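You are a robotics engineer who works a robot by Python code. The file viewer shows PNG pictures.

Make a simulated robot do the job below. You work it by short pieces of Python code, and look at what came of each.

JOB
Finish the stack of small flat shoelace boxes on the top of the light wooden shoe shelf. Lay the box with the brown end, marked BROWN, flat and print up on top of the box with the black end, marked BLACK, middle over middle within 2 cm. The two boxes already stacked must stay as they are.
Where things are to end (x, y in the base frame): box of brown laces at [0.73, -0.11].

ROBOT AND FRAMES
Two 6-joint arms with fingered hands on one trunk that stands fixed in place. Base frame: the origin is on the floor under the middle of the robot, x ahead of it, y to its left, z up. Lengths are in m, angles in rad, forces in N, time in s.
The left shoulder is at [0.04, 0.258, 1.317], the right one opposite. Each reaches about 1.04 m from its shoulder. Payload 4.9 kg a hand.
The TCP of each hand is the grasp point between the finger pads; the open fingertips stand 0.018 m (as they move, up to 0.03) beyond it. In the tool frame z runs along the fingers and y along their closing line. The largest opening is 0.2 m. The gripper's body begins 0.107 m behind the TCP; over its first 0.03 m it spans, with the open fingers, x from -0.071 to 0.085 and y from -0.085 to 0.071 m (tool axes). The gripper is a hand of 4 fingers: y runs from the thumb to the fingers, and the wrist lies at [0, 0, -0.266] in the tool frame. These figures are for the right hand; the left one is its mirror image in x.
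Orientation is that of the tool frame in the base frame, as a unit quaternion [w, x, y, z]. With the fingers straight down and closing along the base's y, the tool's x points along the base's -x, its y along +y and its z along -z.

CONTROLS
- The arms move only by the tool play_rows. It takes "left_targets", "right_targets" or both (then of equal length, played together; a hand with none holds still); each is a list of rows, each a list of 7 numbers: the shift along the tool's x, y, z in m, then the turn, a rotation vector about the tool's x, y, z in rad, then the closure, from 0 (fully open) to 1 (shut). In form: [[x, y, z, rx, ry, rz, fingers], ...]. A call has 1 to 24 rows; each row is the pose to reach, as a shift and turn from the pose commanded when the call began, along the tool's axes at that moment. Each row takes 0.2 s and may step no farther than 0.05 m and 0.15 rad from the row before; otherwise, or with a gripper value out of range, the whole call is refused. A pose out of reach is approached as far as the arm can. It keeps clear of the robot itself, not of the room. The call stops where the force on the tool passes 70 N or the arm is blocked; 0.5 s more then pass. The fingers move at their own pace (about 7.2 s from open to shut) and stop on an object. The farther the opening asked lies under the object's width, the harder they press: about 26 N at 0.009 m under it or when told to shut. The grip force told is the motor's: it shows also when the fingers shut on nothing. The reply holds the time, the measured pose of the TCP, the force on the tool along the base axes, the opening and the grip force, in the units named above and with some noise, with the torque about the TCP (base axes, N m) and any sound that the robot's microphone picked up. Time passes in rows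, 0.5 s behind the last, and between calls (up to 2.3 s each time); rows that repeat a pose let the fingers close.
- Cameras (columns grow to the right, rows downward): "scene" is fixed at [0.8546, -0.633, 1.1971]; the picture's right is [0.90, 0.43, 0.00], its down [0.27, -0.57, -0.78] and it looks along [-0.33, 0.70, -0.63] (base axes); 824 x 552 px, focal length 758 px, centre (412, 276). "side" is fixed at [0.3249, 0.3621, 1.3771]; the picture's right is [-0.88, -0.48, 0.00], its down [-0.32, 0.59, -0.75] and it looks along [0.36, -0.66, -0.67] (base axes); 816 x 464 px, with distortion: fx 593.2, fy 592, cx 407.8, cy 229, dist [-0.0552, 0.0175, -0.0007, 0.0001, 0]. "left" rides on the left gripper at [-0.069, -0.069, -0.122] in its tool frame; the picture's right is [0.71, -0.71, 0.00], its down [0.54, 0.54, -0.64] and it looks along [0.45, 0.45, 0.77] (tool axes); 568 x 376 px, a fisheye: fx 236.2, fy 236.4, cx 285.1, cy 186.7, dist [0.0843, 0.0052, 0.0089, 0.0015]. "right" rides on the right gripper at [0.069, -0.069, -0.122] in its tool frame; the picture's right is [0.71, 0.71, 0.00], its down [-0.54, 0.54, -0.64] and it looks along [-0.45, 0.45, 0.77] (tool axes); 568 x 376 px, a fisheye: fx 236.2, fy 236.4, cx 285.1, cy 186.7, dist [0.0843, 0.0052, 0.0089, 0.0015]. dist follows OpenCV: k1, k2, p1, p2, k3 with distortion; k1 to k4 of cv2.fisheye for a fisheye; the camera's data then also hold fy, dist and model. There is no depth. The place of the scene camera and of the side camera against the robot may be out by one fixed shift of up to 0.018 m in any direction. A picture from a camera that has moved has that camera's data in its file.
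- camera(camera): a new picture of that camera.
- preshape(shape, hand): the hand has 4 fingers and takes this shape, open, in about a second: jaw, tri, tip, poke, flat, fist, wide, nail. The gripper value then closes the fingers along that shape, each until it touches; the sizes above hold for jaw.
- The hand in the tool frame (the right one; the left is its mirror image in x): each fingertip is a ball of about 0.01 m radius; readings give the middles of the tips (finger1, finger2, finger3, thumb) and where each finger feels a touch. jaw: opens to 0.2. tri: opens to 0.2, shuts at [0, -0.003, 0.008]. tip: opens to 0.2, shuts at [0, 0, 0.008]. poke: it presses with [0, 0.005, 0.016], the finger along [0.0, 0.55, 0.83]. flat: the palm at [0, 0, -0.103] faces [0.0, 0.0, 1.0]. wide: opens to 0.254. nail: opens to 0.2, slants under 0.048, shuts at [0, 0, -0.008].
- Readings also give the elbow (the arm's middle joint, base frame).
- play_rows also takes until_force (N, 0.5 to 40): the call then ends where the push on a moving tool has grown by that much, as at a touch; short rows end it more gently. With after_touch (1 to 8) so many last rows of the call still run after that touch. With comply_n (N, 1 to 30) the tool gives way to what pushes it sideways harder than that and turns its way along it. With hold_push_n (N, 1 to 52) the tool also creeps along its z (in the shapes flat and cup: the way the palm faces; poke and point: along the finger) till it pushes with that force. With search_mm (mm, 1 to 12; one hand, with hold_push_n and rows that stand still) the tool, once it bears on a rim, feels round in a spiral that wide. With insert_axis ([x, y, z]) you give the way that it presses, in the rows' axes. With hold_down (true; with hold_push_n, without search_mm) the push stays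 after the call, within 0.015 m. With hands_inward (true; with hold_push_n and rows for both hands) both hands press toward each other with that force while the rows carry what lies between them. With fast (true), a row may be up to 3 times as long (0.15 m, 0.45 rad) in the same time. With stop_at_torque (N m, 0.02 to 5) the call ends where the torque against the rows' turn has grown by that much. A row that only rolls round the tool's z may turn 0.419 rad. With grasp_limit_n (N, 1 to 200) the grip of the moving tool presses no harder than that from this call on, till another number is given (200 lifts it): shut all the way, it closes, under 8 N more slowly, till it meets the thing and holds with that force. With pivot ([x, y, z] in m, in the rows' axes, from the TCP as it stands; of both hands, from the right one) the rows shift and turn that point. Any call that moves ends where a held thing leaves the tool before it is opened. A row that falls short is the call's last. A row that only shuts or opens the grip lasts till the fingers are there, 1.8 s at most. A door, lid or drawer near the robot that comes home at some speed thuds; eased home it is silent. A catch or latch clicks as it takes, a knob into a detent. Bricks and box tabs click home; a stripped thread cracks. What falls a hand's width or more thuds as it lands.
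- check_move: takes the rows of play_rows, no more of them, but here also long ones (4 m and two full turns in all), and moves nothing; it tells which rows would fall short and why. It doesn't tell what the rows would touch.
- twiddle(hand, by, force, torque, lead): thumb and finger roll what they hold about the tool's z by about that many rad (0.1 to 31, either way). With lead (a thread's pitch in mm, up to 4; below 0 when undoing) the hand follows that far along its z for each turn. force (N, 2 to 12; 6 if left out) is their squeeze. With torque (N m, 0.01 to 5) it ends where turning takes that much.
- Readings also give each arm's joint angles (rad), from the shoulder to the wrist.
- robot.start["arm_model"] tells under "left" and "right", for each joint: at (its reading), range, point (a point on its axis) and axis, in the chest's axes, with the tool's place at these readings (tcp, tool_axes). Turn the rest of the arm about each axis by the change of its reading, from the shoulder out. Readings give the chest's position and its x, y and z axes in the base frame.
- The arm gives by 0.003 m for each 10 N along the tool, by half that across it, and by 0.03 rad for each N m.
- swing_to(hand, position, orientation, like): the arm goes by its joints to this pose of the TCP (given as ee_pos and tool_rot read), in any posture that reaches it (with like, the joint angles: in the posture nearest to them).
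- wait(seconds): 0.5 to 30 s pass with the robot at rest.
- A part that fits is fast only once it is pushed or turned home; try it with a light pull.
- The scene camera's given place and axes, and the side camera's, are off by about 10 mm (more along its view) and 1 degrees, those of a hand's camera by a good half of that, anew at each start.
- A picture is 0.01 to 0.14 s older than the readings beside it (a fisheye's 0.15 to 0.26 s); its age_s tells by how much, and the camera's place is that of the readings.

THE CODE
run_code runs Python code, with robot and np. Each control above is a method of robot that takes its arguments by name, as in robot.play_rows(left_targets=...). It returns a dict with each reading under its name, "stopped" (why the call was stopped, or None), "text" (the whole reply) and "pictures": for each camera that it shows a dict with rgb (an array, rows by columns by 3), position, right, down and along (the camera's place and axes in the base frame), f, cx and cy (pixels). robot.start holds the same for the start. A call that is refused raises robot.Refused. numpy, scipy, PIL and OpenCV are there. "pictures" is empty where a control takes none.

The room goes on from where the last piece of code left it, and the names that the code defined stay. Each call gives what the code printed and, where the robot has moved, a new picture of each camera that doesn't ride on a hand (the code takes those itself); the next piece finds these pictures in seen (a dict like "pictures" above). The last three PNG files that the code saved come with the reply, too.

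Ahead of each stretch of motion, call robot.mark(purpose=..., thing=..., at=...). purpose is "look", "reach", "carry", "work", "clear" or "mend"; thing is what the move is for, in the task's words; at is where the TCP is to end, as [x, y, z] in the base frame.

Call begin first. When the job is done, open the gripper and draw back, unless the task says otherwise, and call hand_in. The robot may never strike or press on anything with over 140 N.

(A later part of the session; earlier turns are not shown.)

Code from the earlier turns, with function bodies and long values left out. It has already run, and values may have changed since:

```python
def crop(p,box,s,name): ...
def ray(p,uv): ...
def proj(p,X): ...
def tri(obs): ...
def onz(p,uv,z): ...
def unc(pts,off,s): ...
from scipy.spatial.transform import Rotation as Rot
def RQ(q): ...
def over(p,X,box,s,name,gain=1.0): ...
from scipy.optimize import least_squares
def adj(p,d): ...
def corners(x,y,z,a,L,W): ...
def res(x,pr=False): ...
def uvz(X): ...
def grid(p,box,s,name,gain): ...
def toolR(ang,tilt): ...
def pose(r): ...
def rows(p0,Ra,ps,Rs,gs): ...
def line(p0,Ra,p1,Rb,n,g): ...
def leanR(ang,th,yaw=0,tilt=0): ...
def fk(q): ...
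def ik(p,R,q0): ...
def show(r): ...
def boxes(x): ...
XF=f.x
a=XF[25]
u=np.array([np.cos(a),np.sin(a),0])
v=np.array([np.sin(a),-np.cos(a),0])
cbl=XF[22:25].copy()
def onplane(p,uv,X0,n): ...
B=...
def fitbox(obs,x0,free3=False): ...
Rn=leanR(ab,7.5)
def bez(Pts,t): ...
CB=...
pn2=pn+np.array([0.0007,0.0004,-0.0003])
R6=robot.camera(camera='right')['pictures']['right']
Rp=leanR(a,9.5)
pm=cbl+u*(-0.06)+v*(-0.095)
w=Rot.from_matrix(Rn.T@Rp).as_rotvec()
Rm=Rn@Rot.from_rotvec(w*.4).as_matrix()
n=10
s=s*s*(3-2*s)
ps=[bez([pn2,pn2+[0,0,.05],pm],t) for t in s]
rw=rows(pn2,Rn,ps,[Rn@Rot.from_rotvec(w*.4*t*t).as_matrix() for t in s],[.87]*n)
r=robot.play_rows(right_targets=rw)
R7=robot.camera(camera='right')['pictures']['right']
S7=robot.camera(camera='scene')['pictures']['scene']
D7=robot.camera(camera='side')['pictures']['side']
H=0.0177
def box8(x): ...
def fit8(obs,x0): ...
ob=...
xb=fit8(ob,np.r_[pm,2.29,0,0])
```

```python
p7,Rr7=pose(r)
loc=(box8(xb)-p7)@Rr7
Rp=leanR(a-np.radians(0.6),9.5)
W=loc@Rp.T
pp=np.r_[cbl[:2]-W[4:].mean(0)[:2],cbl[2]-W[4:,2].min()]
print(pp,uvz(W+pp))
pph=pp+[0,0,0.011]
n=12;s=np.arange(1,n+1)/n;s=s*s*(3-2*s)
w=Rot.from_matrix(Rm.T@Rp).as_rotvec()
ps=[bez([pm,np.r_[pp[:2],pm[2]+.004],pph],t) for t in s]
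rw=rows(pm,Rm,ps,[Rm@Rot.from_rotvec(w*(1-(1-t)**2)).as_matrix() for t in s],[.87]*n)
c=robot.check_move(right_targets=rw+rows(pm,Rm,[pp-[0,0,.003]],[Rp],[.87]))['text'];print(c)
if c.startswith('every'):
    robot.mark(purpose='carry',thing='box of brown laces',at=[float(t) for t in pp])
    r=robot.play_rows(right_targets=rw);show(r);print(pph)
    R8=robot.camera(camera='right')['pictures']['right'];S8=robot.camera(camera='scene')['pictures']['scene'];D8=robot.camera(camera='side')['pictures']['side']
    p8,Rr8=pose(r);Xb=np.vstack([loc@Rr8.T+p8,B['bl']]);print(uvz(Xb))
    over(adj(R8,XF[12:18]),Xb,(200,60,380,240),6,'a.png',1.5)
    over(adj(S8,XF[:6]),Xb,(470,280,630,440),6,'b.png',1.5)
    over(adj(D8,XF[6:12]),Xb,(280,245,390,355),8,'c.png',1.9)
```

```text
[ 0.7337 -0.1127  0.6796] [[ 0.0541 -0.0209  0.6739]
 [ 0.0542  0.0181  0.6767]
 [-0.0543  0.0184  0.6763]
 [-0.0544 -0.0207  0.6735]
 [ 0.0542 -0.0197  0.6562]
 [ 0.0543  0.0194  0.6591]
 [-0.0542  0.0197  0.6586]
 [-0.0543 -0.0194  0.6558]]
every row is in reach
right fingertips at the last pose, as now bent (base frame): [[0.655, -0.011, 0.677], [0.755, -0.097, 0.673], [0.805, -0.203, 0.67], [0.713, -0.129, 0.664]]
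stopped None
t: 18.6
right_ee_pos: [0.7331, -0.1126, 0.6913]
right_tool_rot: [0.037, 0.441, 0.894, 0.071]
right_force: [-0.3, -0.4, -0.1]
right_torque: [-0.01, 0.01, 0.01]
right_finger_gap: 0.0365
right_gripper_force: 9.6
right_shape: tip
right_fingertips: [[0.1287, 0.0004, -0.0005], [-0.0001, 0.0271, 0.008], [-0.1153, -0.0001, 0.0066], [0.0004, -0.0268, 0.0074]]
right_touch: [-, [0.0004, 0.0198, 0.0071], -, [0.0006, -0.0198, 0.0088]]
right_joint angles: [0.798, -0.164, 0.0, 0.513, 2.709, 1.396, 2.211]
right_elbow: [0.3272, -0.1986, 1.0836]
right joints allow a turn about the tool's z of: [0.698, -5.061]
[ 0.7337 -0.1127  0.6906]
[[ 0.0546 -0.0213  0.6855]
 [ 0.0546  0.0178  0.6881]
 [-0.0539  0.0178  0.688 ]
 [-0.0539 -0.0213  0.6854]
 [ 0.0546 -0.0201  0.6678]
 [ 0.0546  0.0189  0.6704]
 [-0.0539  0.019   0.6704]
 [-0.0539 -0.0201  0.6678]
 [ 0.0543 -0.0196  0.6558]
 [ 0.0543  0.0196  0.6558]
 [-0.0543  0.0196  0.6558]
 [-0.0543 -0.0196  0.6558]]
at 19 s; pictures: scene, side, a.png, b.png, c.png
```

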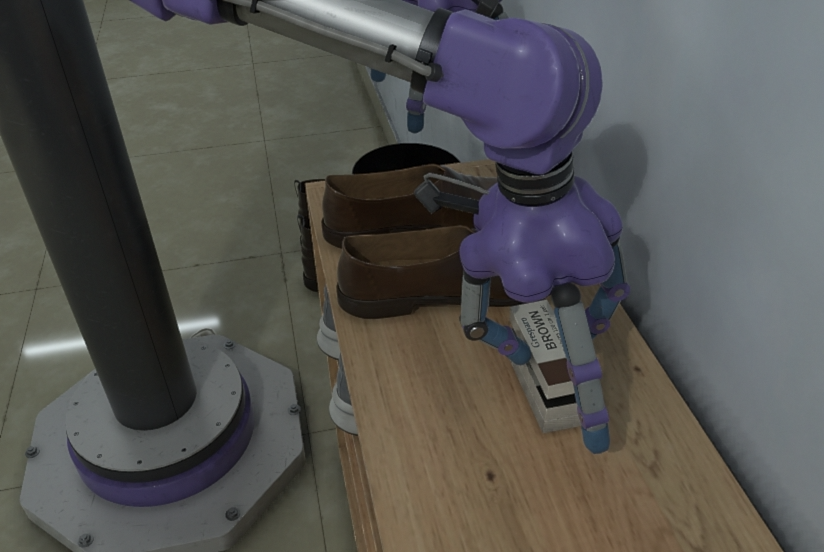

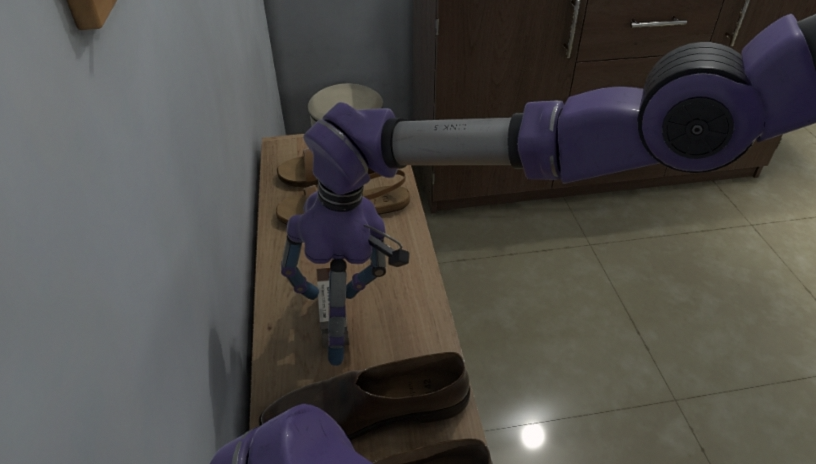

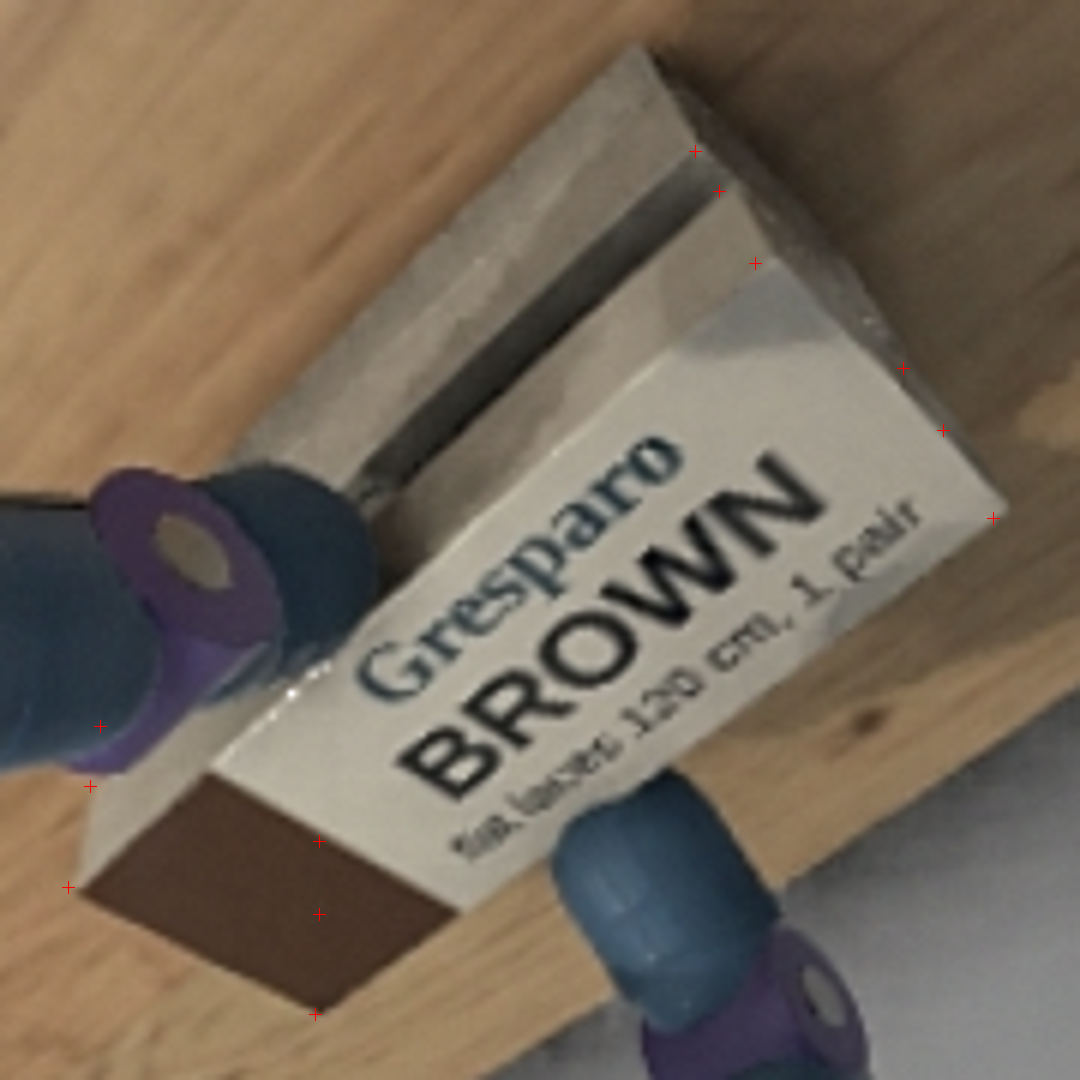

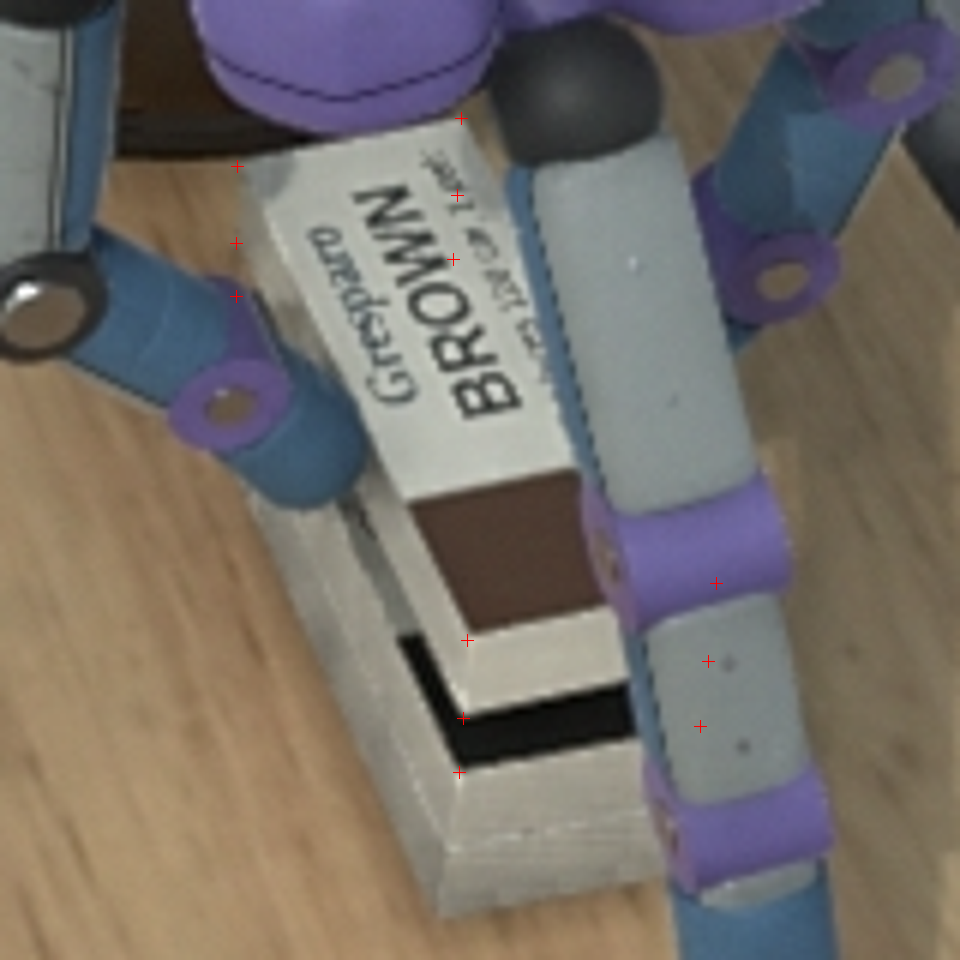

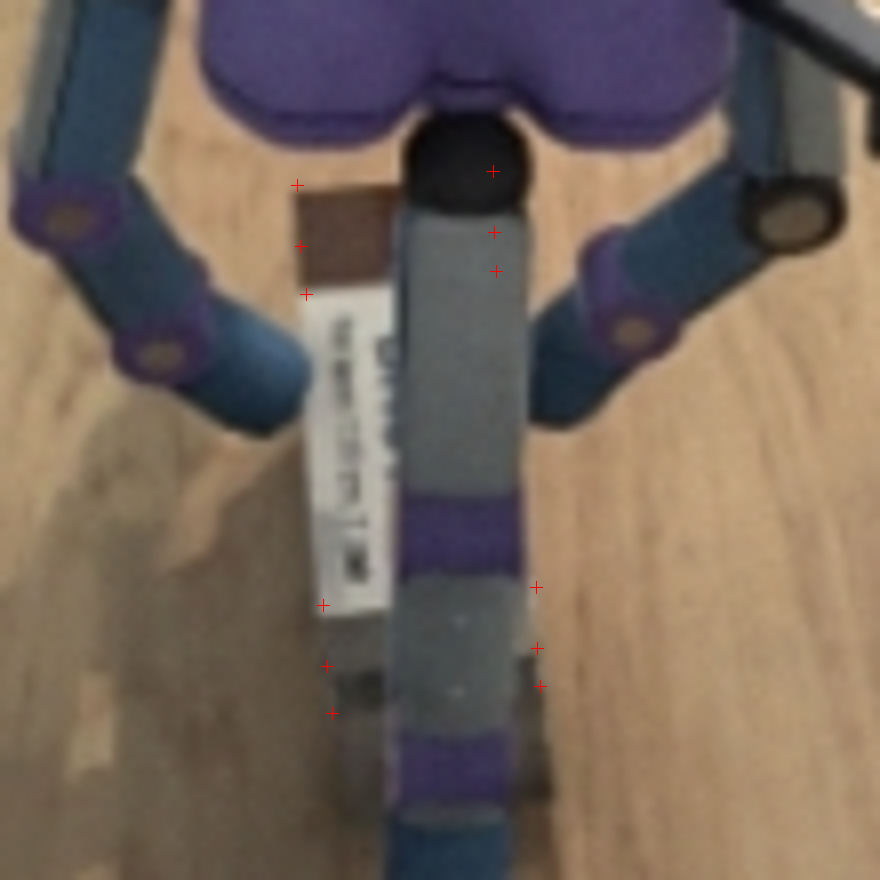

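```python
dz=[.003,.006,.008,.0095,.011,.012,.013,.014]
rw=rows(pph,Rp,[pph-[0,0,d]-u*0.0006 for d in dz],[Rp]*8,[.87]*8)
r=robot.play_rows(right_targets=rw,until_force=2.5);show(r)
R9=robot.camera(camera='right')['pictures']['right'];S9=robot.camera(camera='scene')['pictures']['scene']
over(adj(R9,XF[12:18]),B['bl'],(170,0,568,260),3,'a.png',1.5)
over(adj(S9,XF[:6]),B['bl'],(470,280,630,440),6,'b.png',1.5)
```

```text
stopped stopped in row 8 (right hand): the force on the tool changed by as much as was asked; the commanded pose now lies on the row's line, as far along as the tool got
t: 21.0
right_ee_pos: [0.7329, -0.1138, 0.6782]
right_tool_rot: [0.037, 0.44, 0.894, 0.071]
right_force: [-1.1, 0.3, 0.9]
right_torque: [-0.04, 0.01, 0.0]
right_finger_gap: 0.0369
right_gripper_force: 9.8
right_shape: tip
right_fingertips: [[0.1287, 0.0004, -0.0005], [0.0003, 0.0282, 0.0079], [-0.1153, -0.0001, 0.0066], [0.0004, -0.0268, 0.0074]]
right_touch: [-, [0.0004, 0.0205, 0.0077], -, [0.0, -0.0196, 0.0081]]
right_joint angles: [0.848, -0.159, 0.0, 0.393, 2.747, 1.307, 2.244]
right_elbow: [0.3353, -0.2008, 1.0971]
right joints allow a turn about the tool's z of: [0.698, -5.236]
stopped in row 8 (right hand): the force on the tool changed by as much as was asked; the commanded pose now lies on the row's line, as far along as the tool got
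at 21 s; pictures: scene, side, a.png, b.png
```

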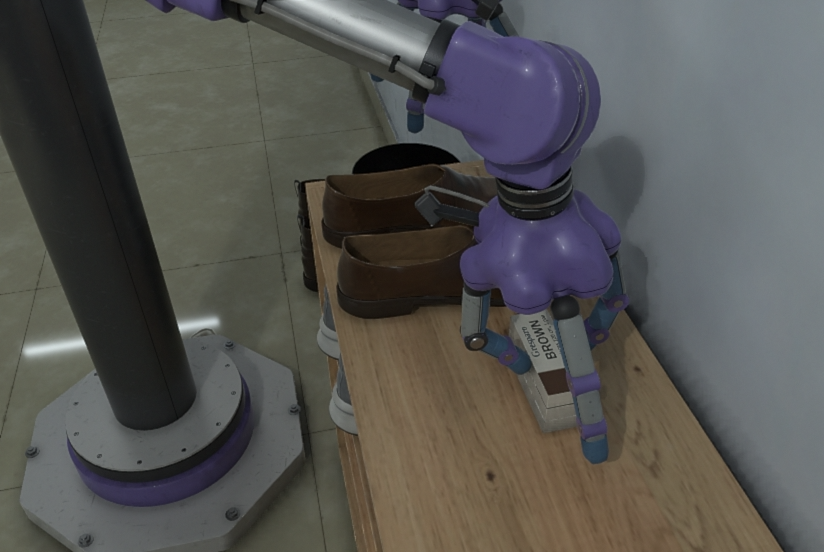

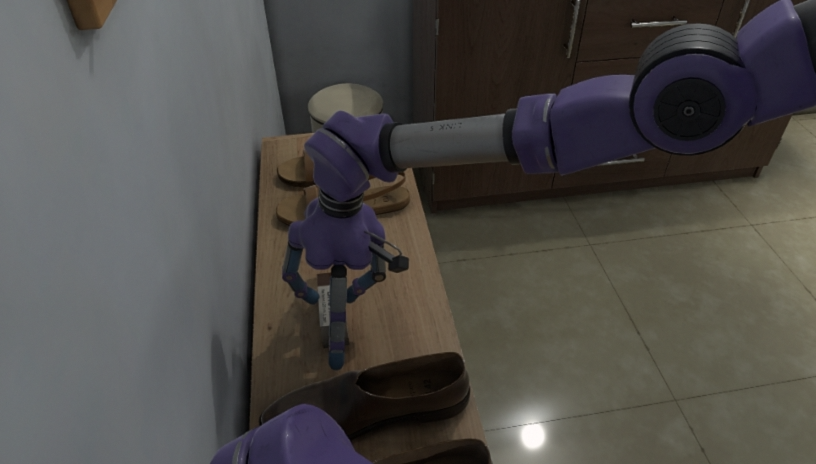

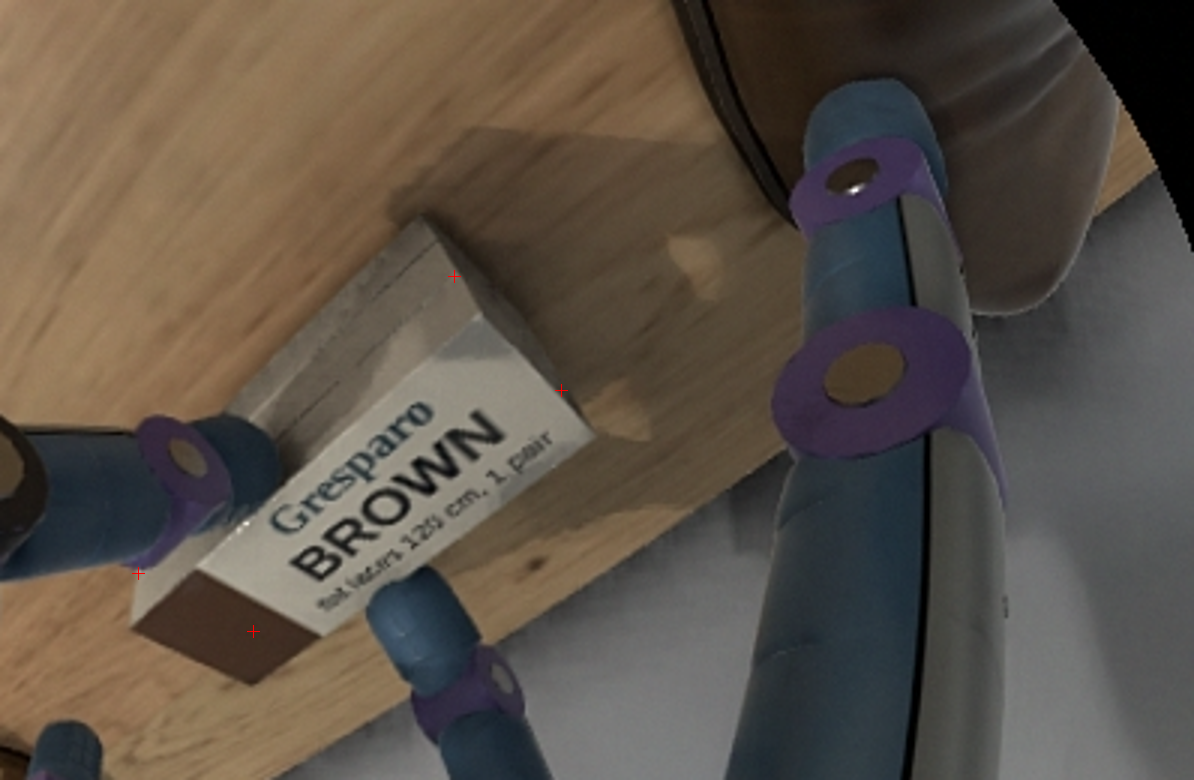

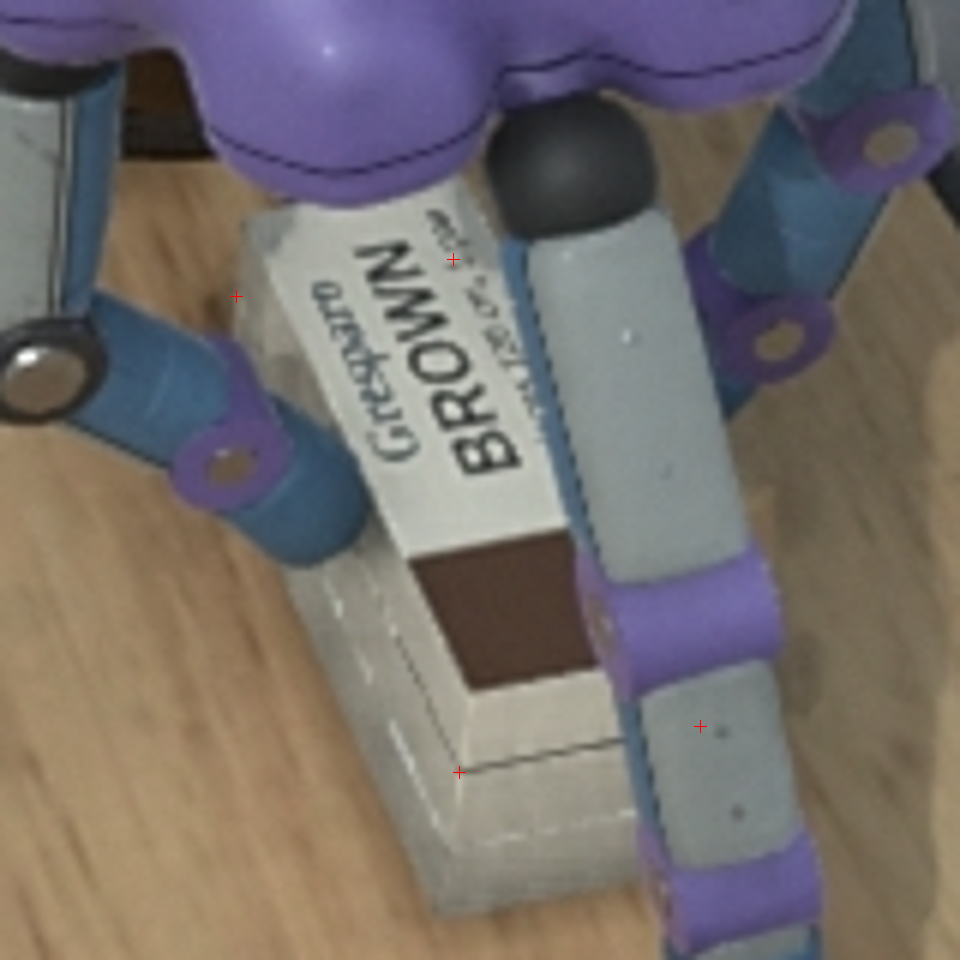

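```python
p9,Rr9=pose(r)
pe=p9+np.array([0,0,0.13])-v*0.12-u*0.02
n=15;s=np.arange(1,n+1)/n;s=s*s*(3-2*s)
ps=[p9]+[bez([p9,p9+[0,0,.06],p9+[0,0,.10],pe],t) for t in s]
rw=rows(p9,Rp,ps,[Rp]*(n+1),[.70]+[.25]*n)
c=robot.check_move(right_targets=rw)['text'];print(c)
if c.startswith('every'):
    robot.mark(purpose='clear',thing='box of brown laces',at=[float(t) for t in pe])
    r=robot.play_rows(right_targets=rw);show(r)
    RA=robot.camera(camera='right')['pictures']['right'];SA=robot.camera(camera='scene')['pictures']['scene'];DA=robot.camera(camera='side')['pictures']['side']
    Xb=np.vstack([B['bl']+[0,0,H],B['bl'],B['bl']-[0,0,2*H]])
    over(adj(RA,XF[12:18]),Xb,(170,40,430,240),4,'a.png',1.5)
    over(adj(SA,XF[:6]),Xb,(470,280,630,440),6,'b.png',1.5)
    over(adj(DA,XF[6:12]),Xb,(280,245,390,355),8,'c.png',1.9)
```

```text
every row is in reach
right fingertips at the last pose, as now bent (base frame): [[0.573, -0.101, 0.808], [0.675, -0.186, 0.805], [0.723, -0.294, 0.802], [0.632, -0.219, 0.797]]
stopped None
t: 25.3
right_ee_pos: [0.6518, -0.2033, 0.8081]
right_tool_rot: [0.037, 0.44, 0.895, 0.071]
right_force: [0.6, 1.1, 0.4]
right_torque: [-0.03, -0.01, -0.01]
right_finger_gap: 0.1479
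right_gripper_force: 0.0
right_shape: tip
right_fingertips: [[0.1429, 0.0001, -0.0111], [0.0002, 0.0848, 0.0076], [-0.1449, -0.0002, -0.0126], [0.0001, -0.0844, 0.0079]]
right_joint angles: [0.433, -0.063, 0.0, 1.415, 2.445, 2.128, 1.784]
right_elbow: [0.2245, -0.2369, 0.9951]
right joints allow a turn about the tool's z of: [1.222, -4.712]
at 25 s; pictures: scene, side, a.png, b.png, c.png
```

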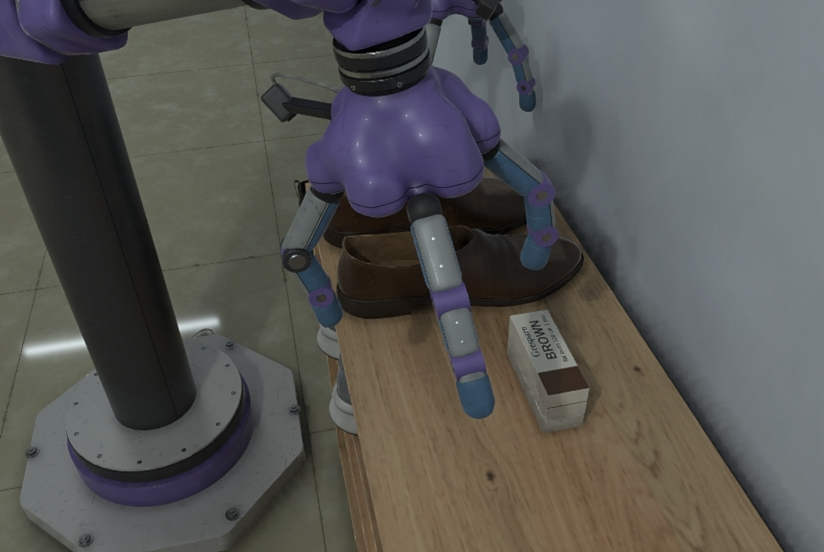

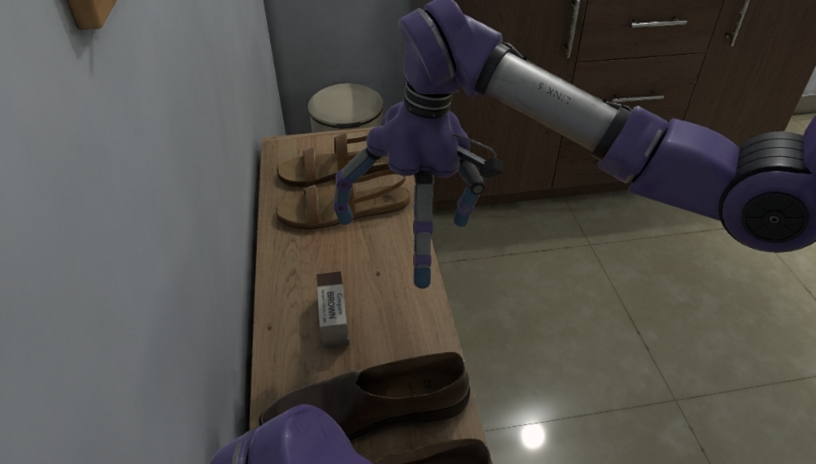

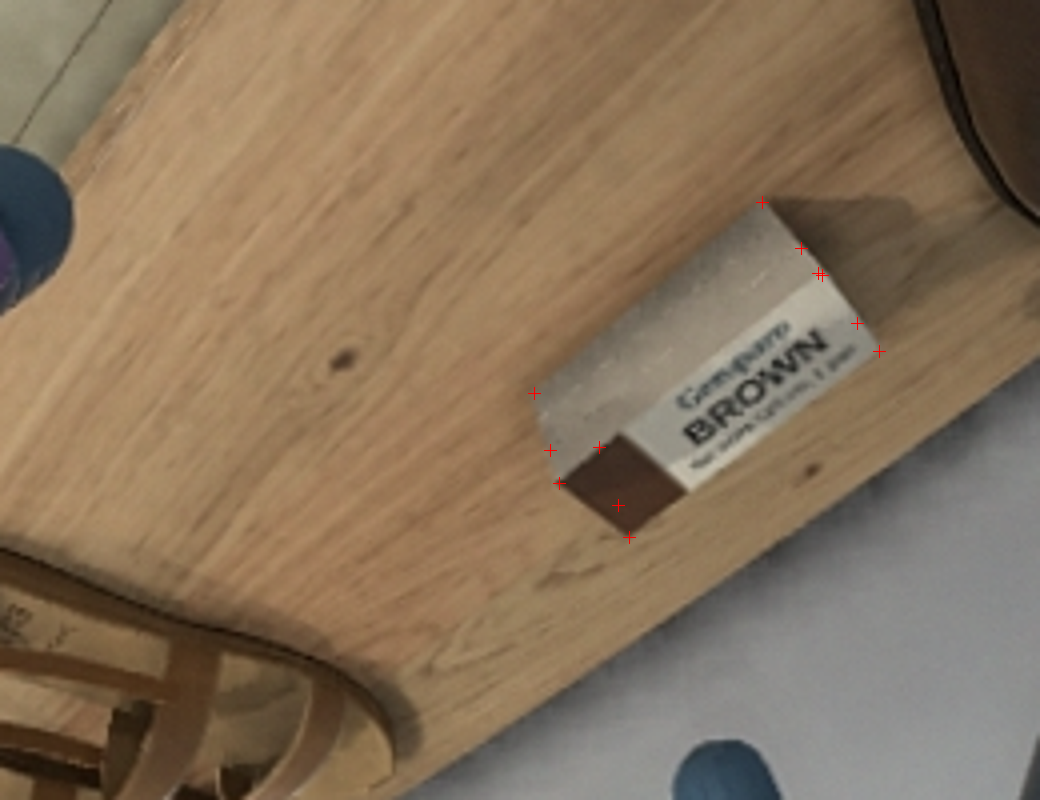

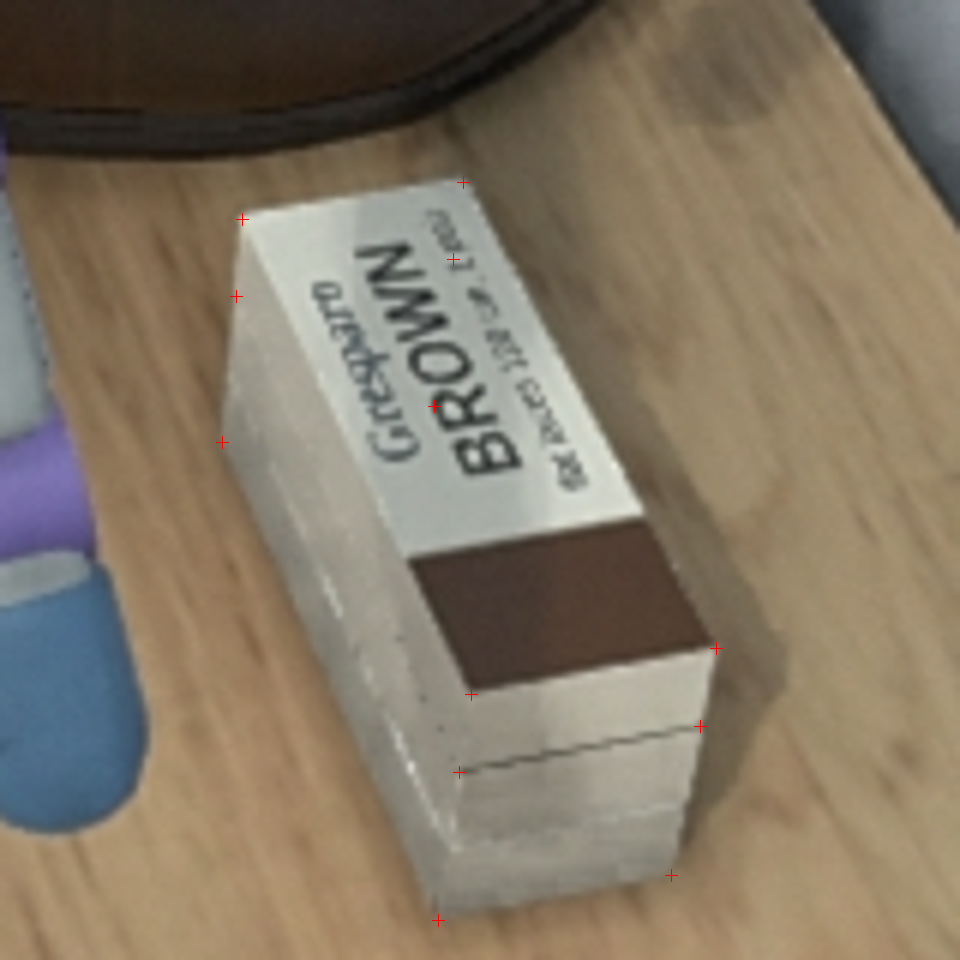

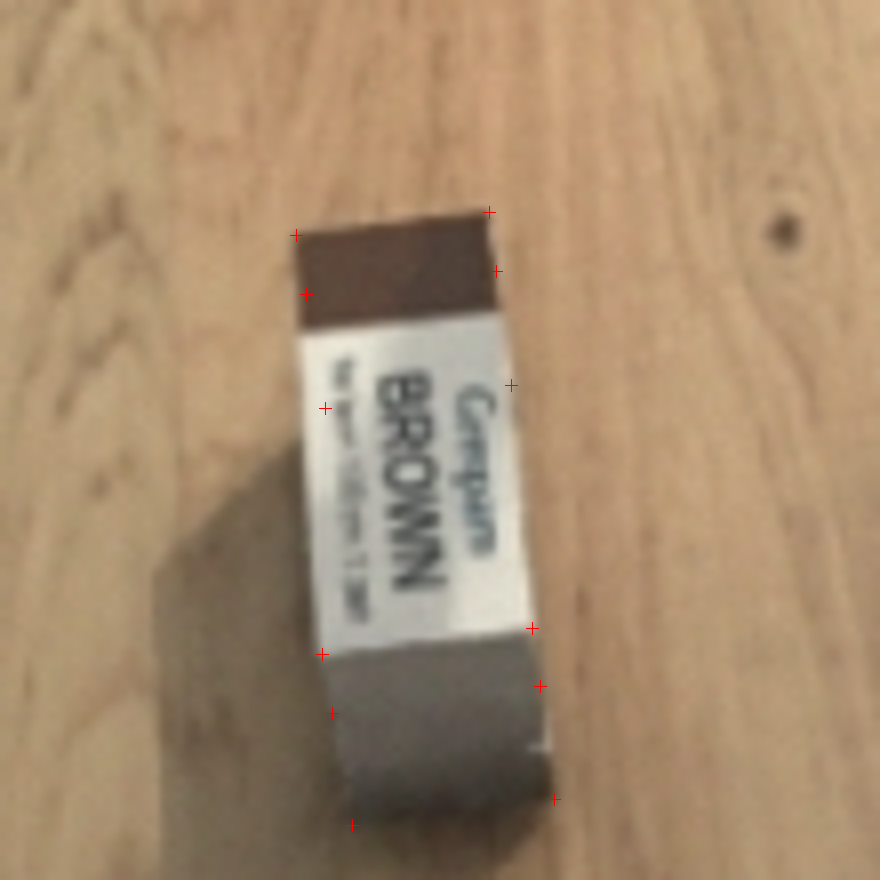

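Request:
hand_in()

```text
Handed in.
```

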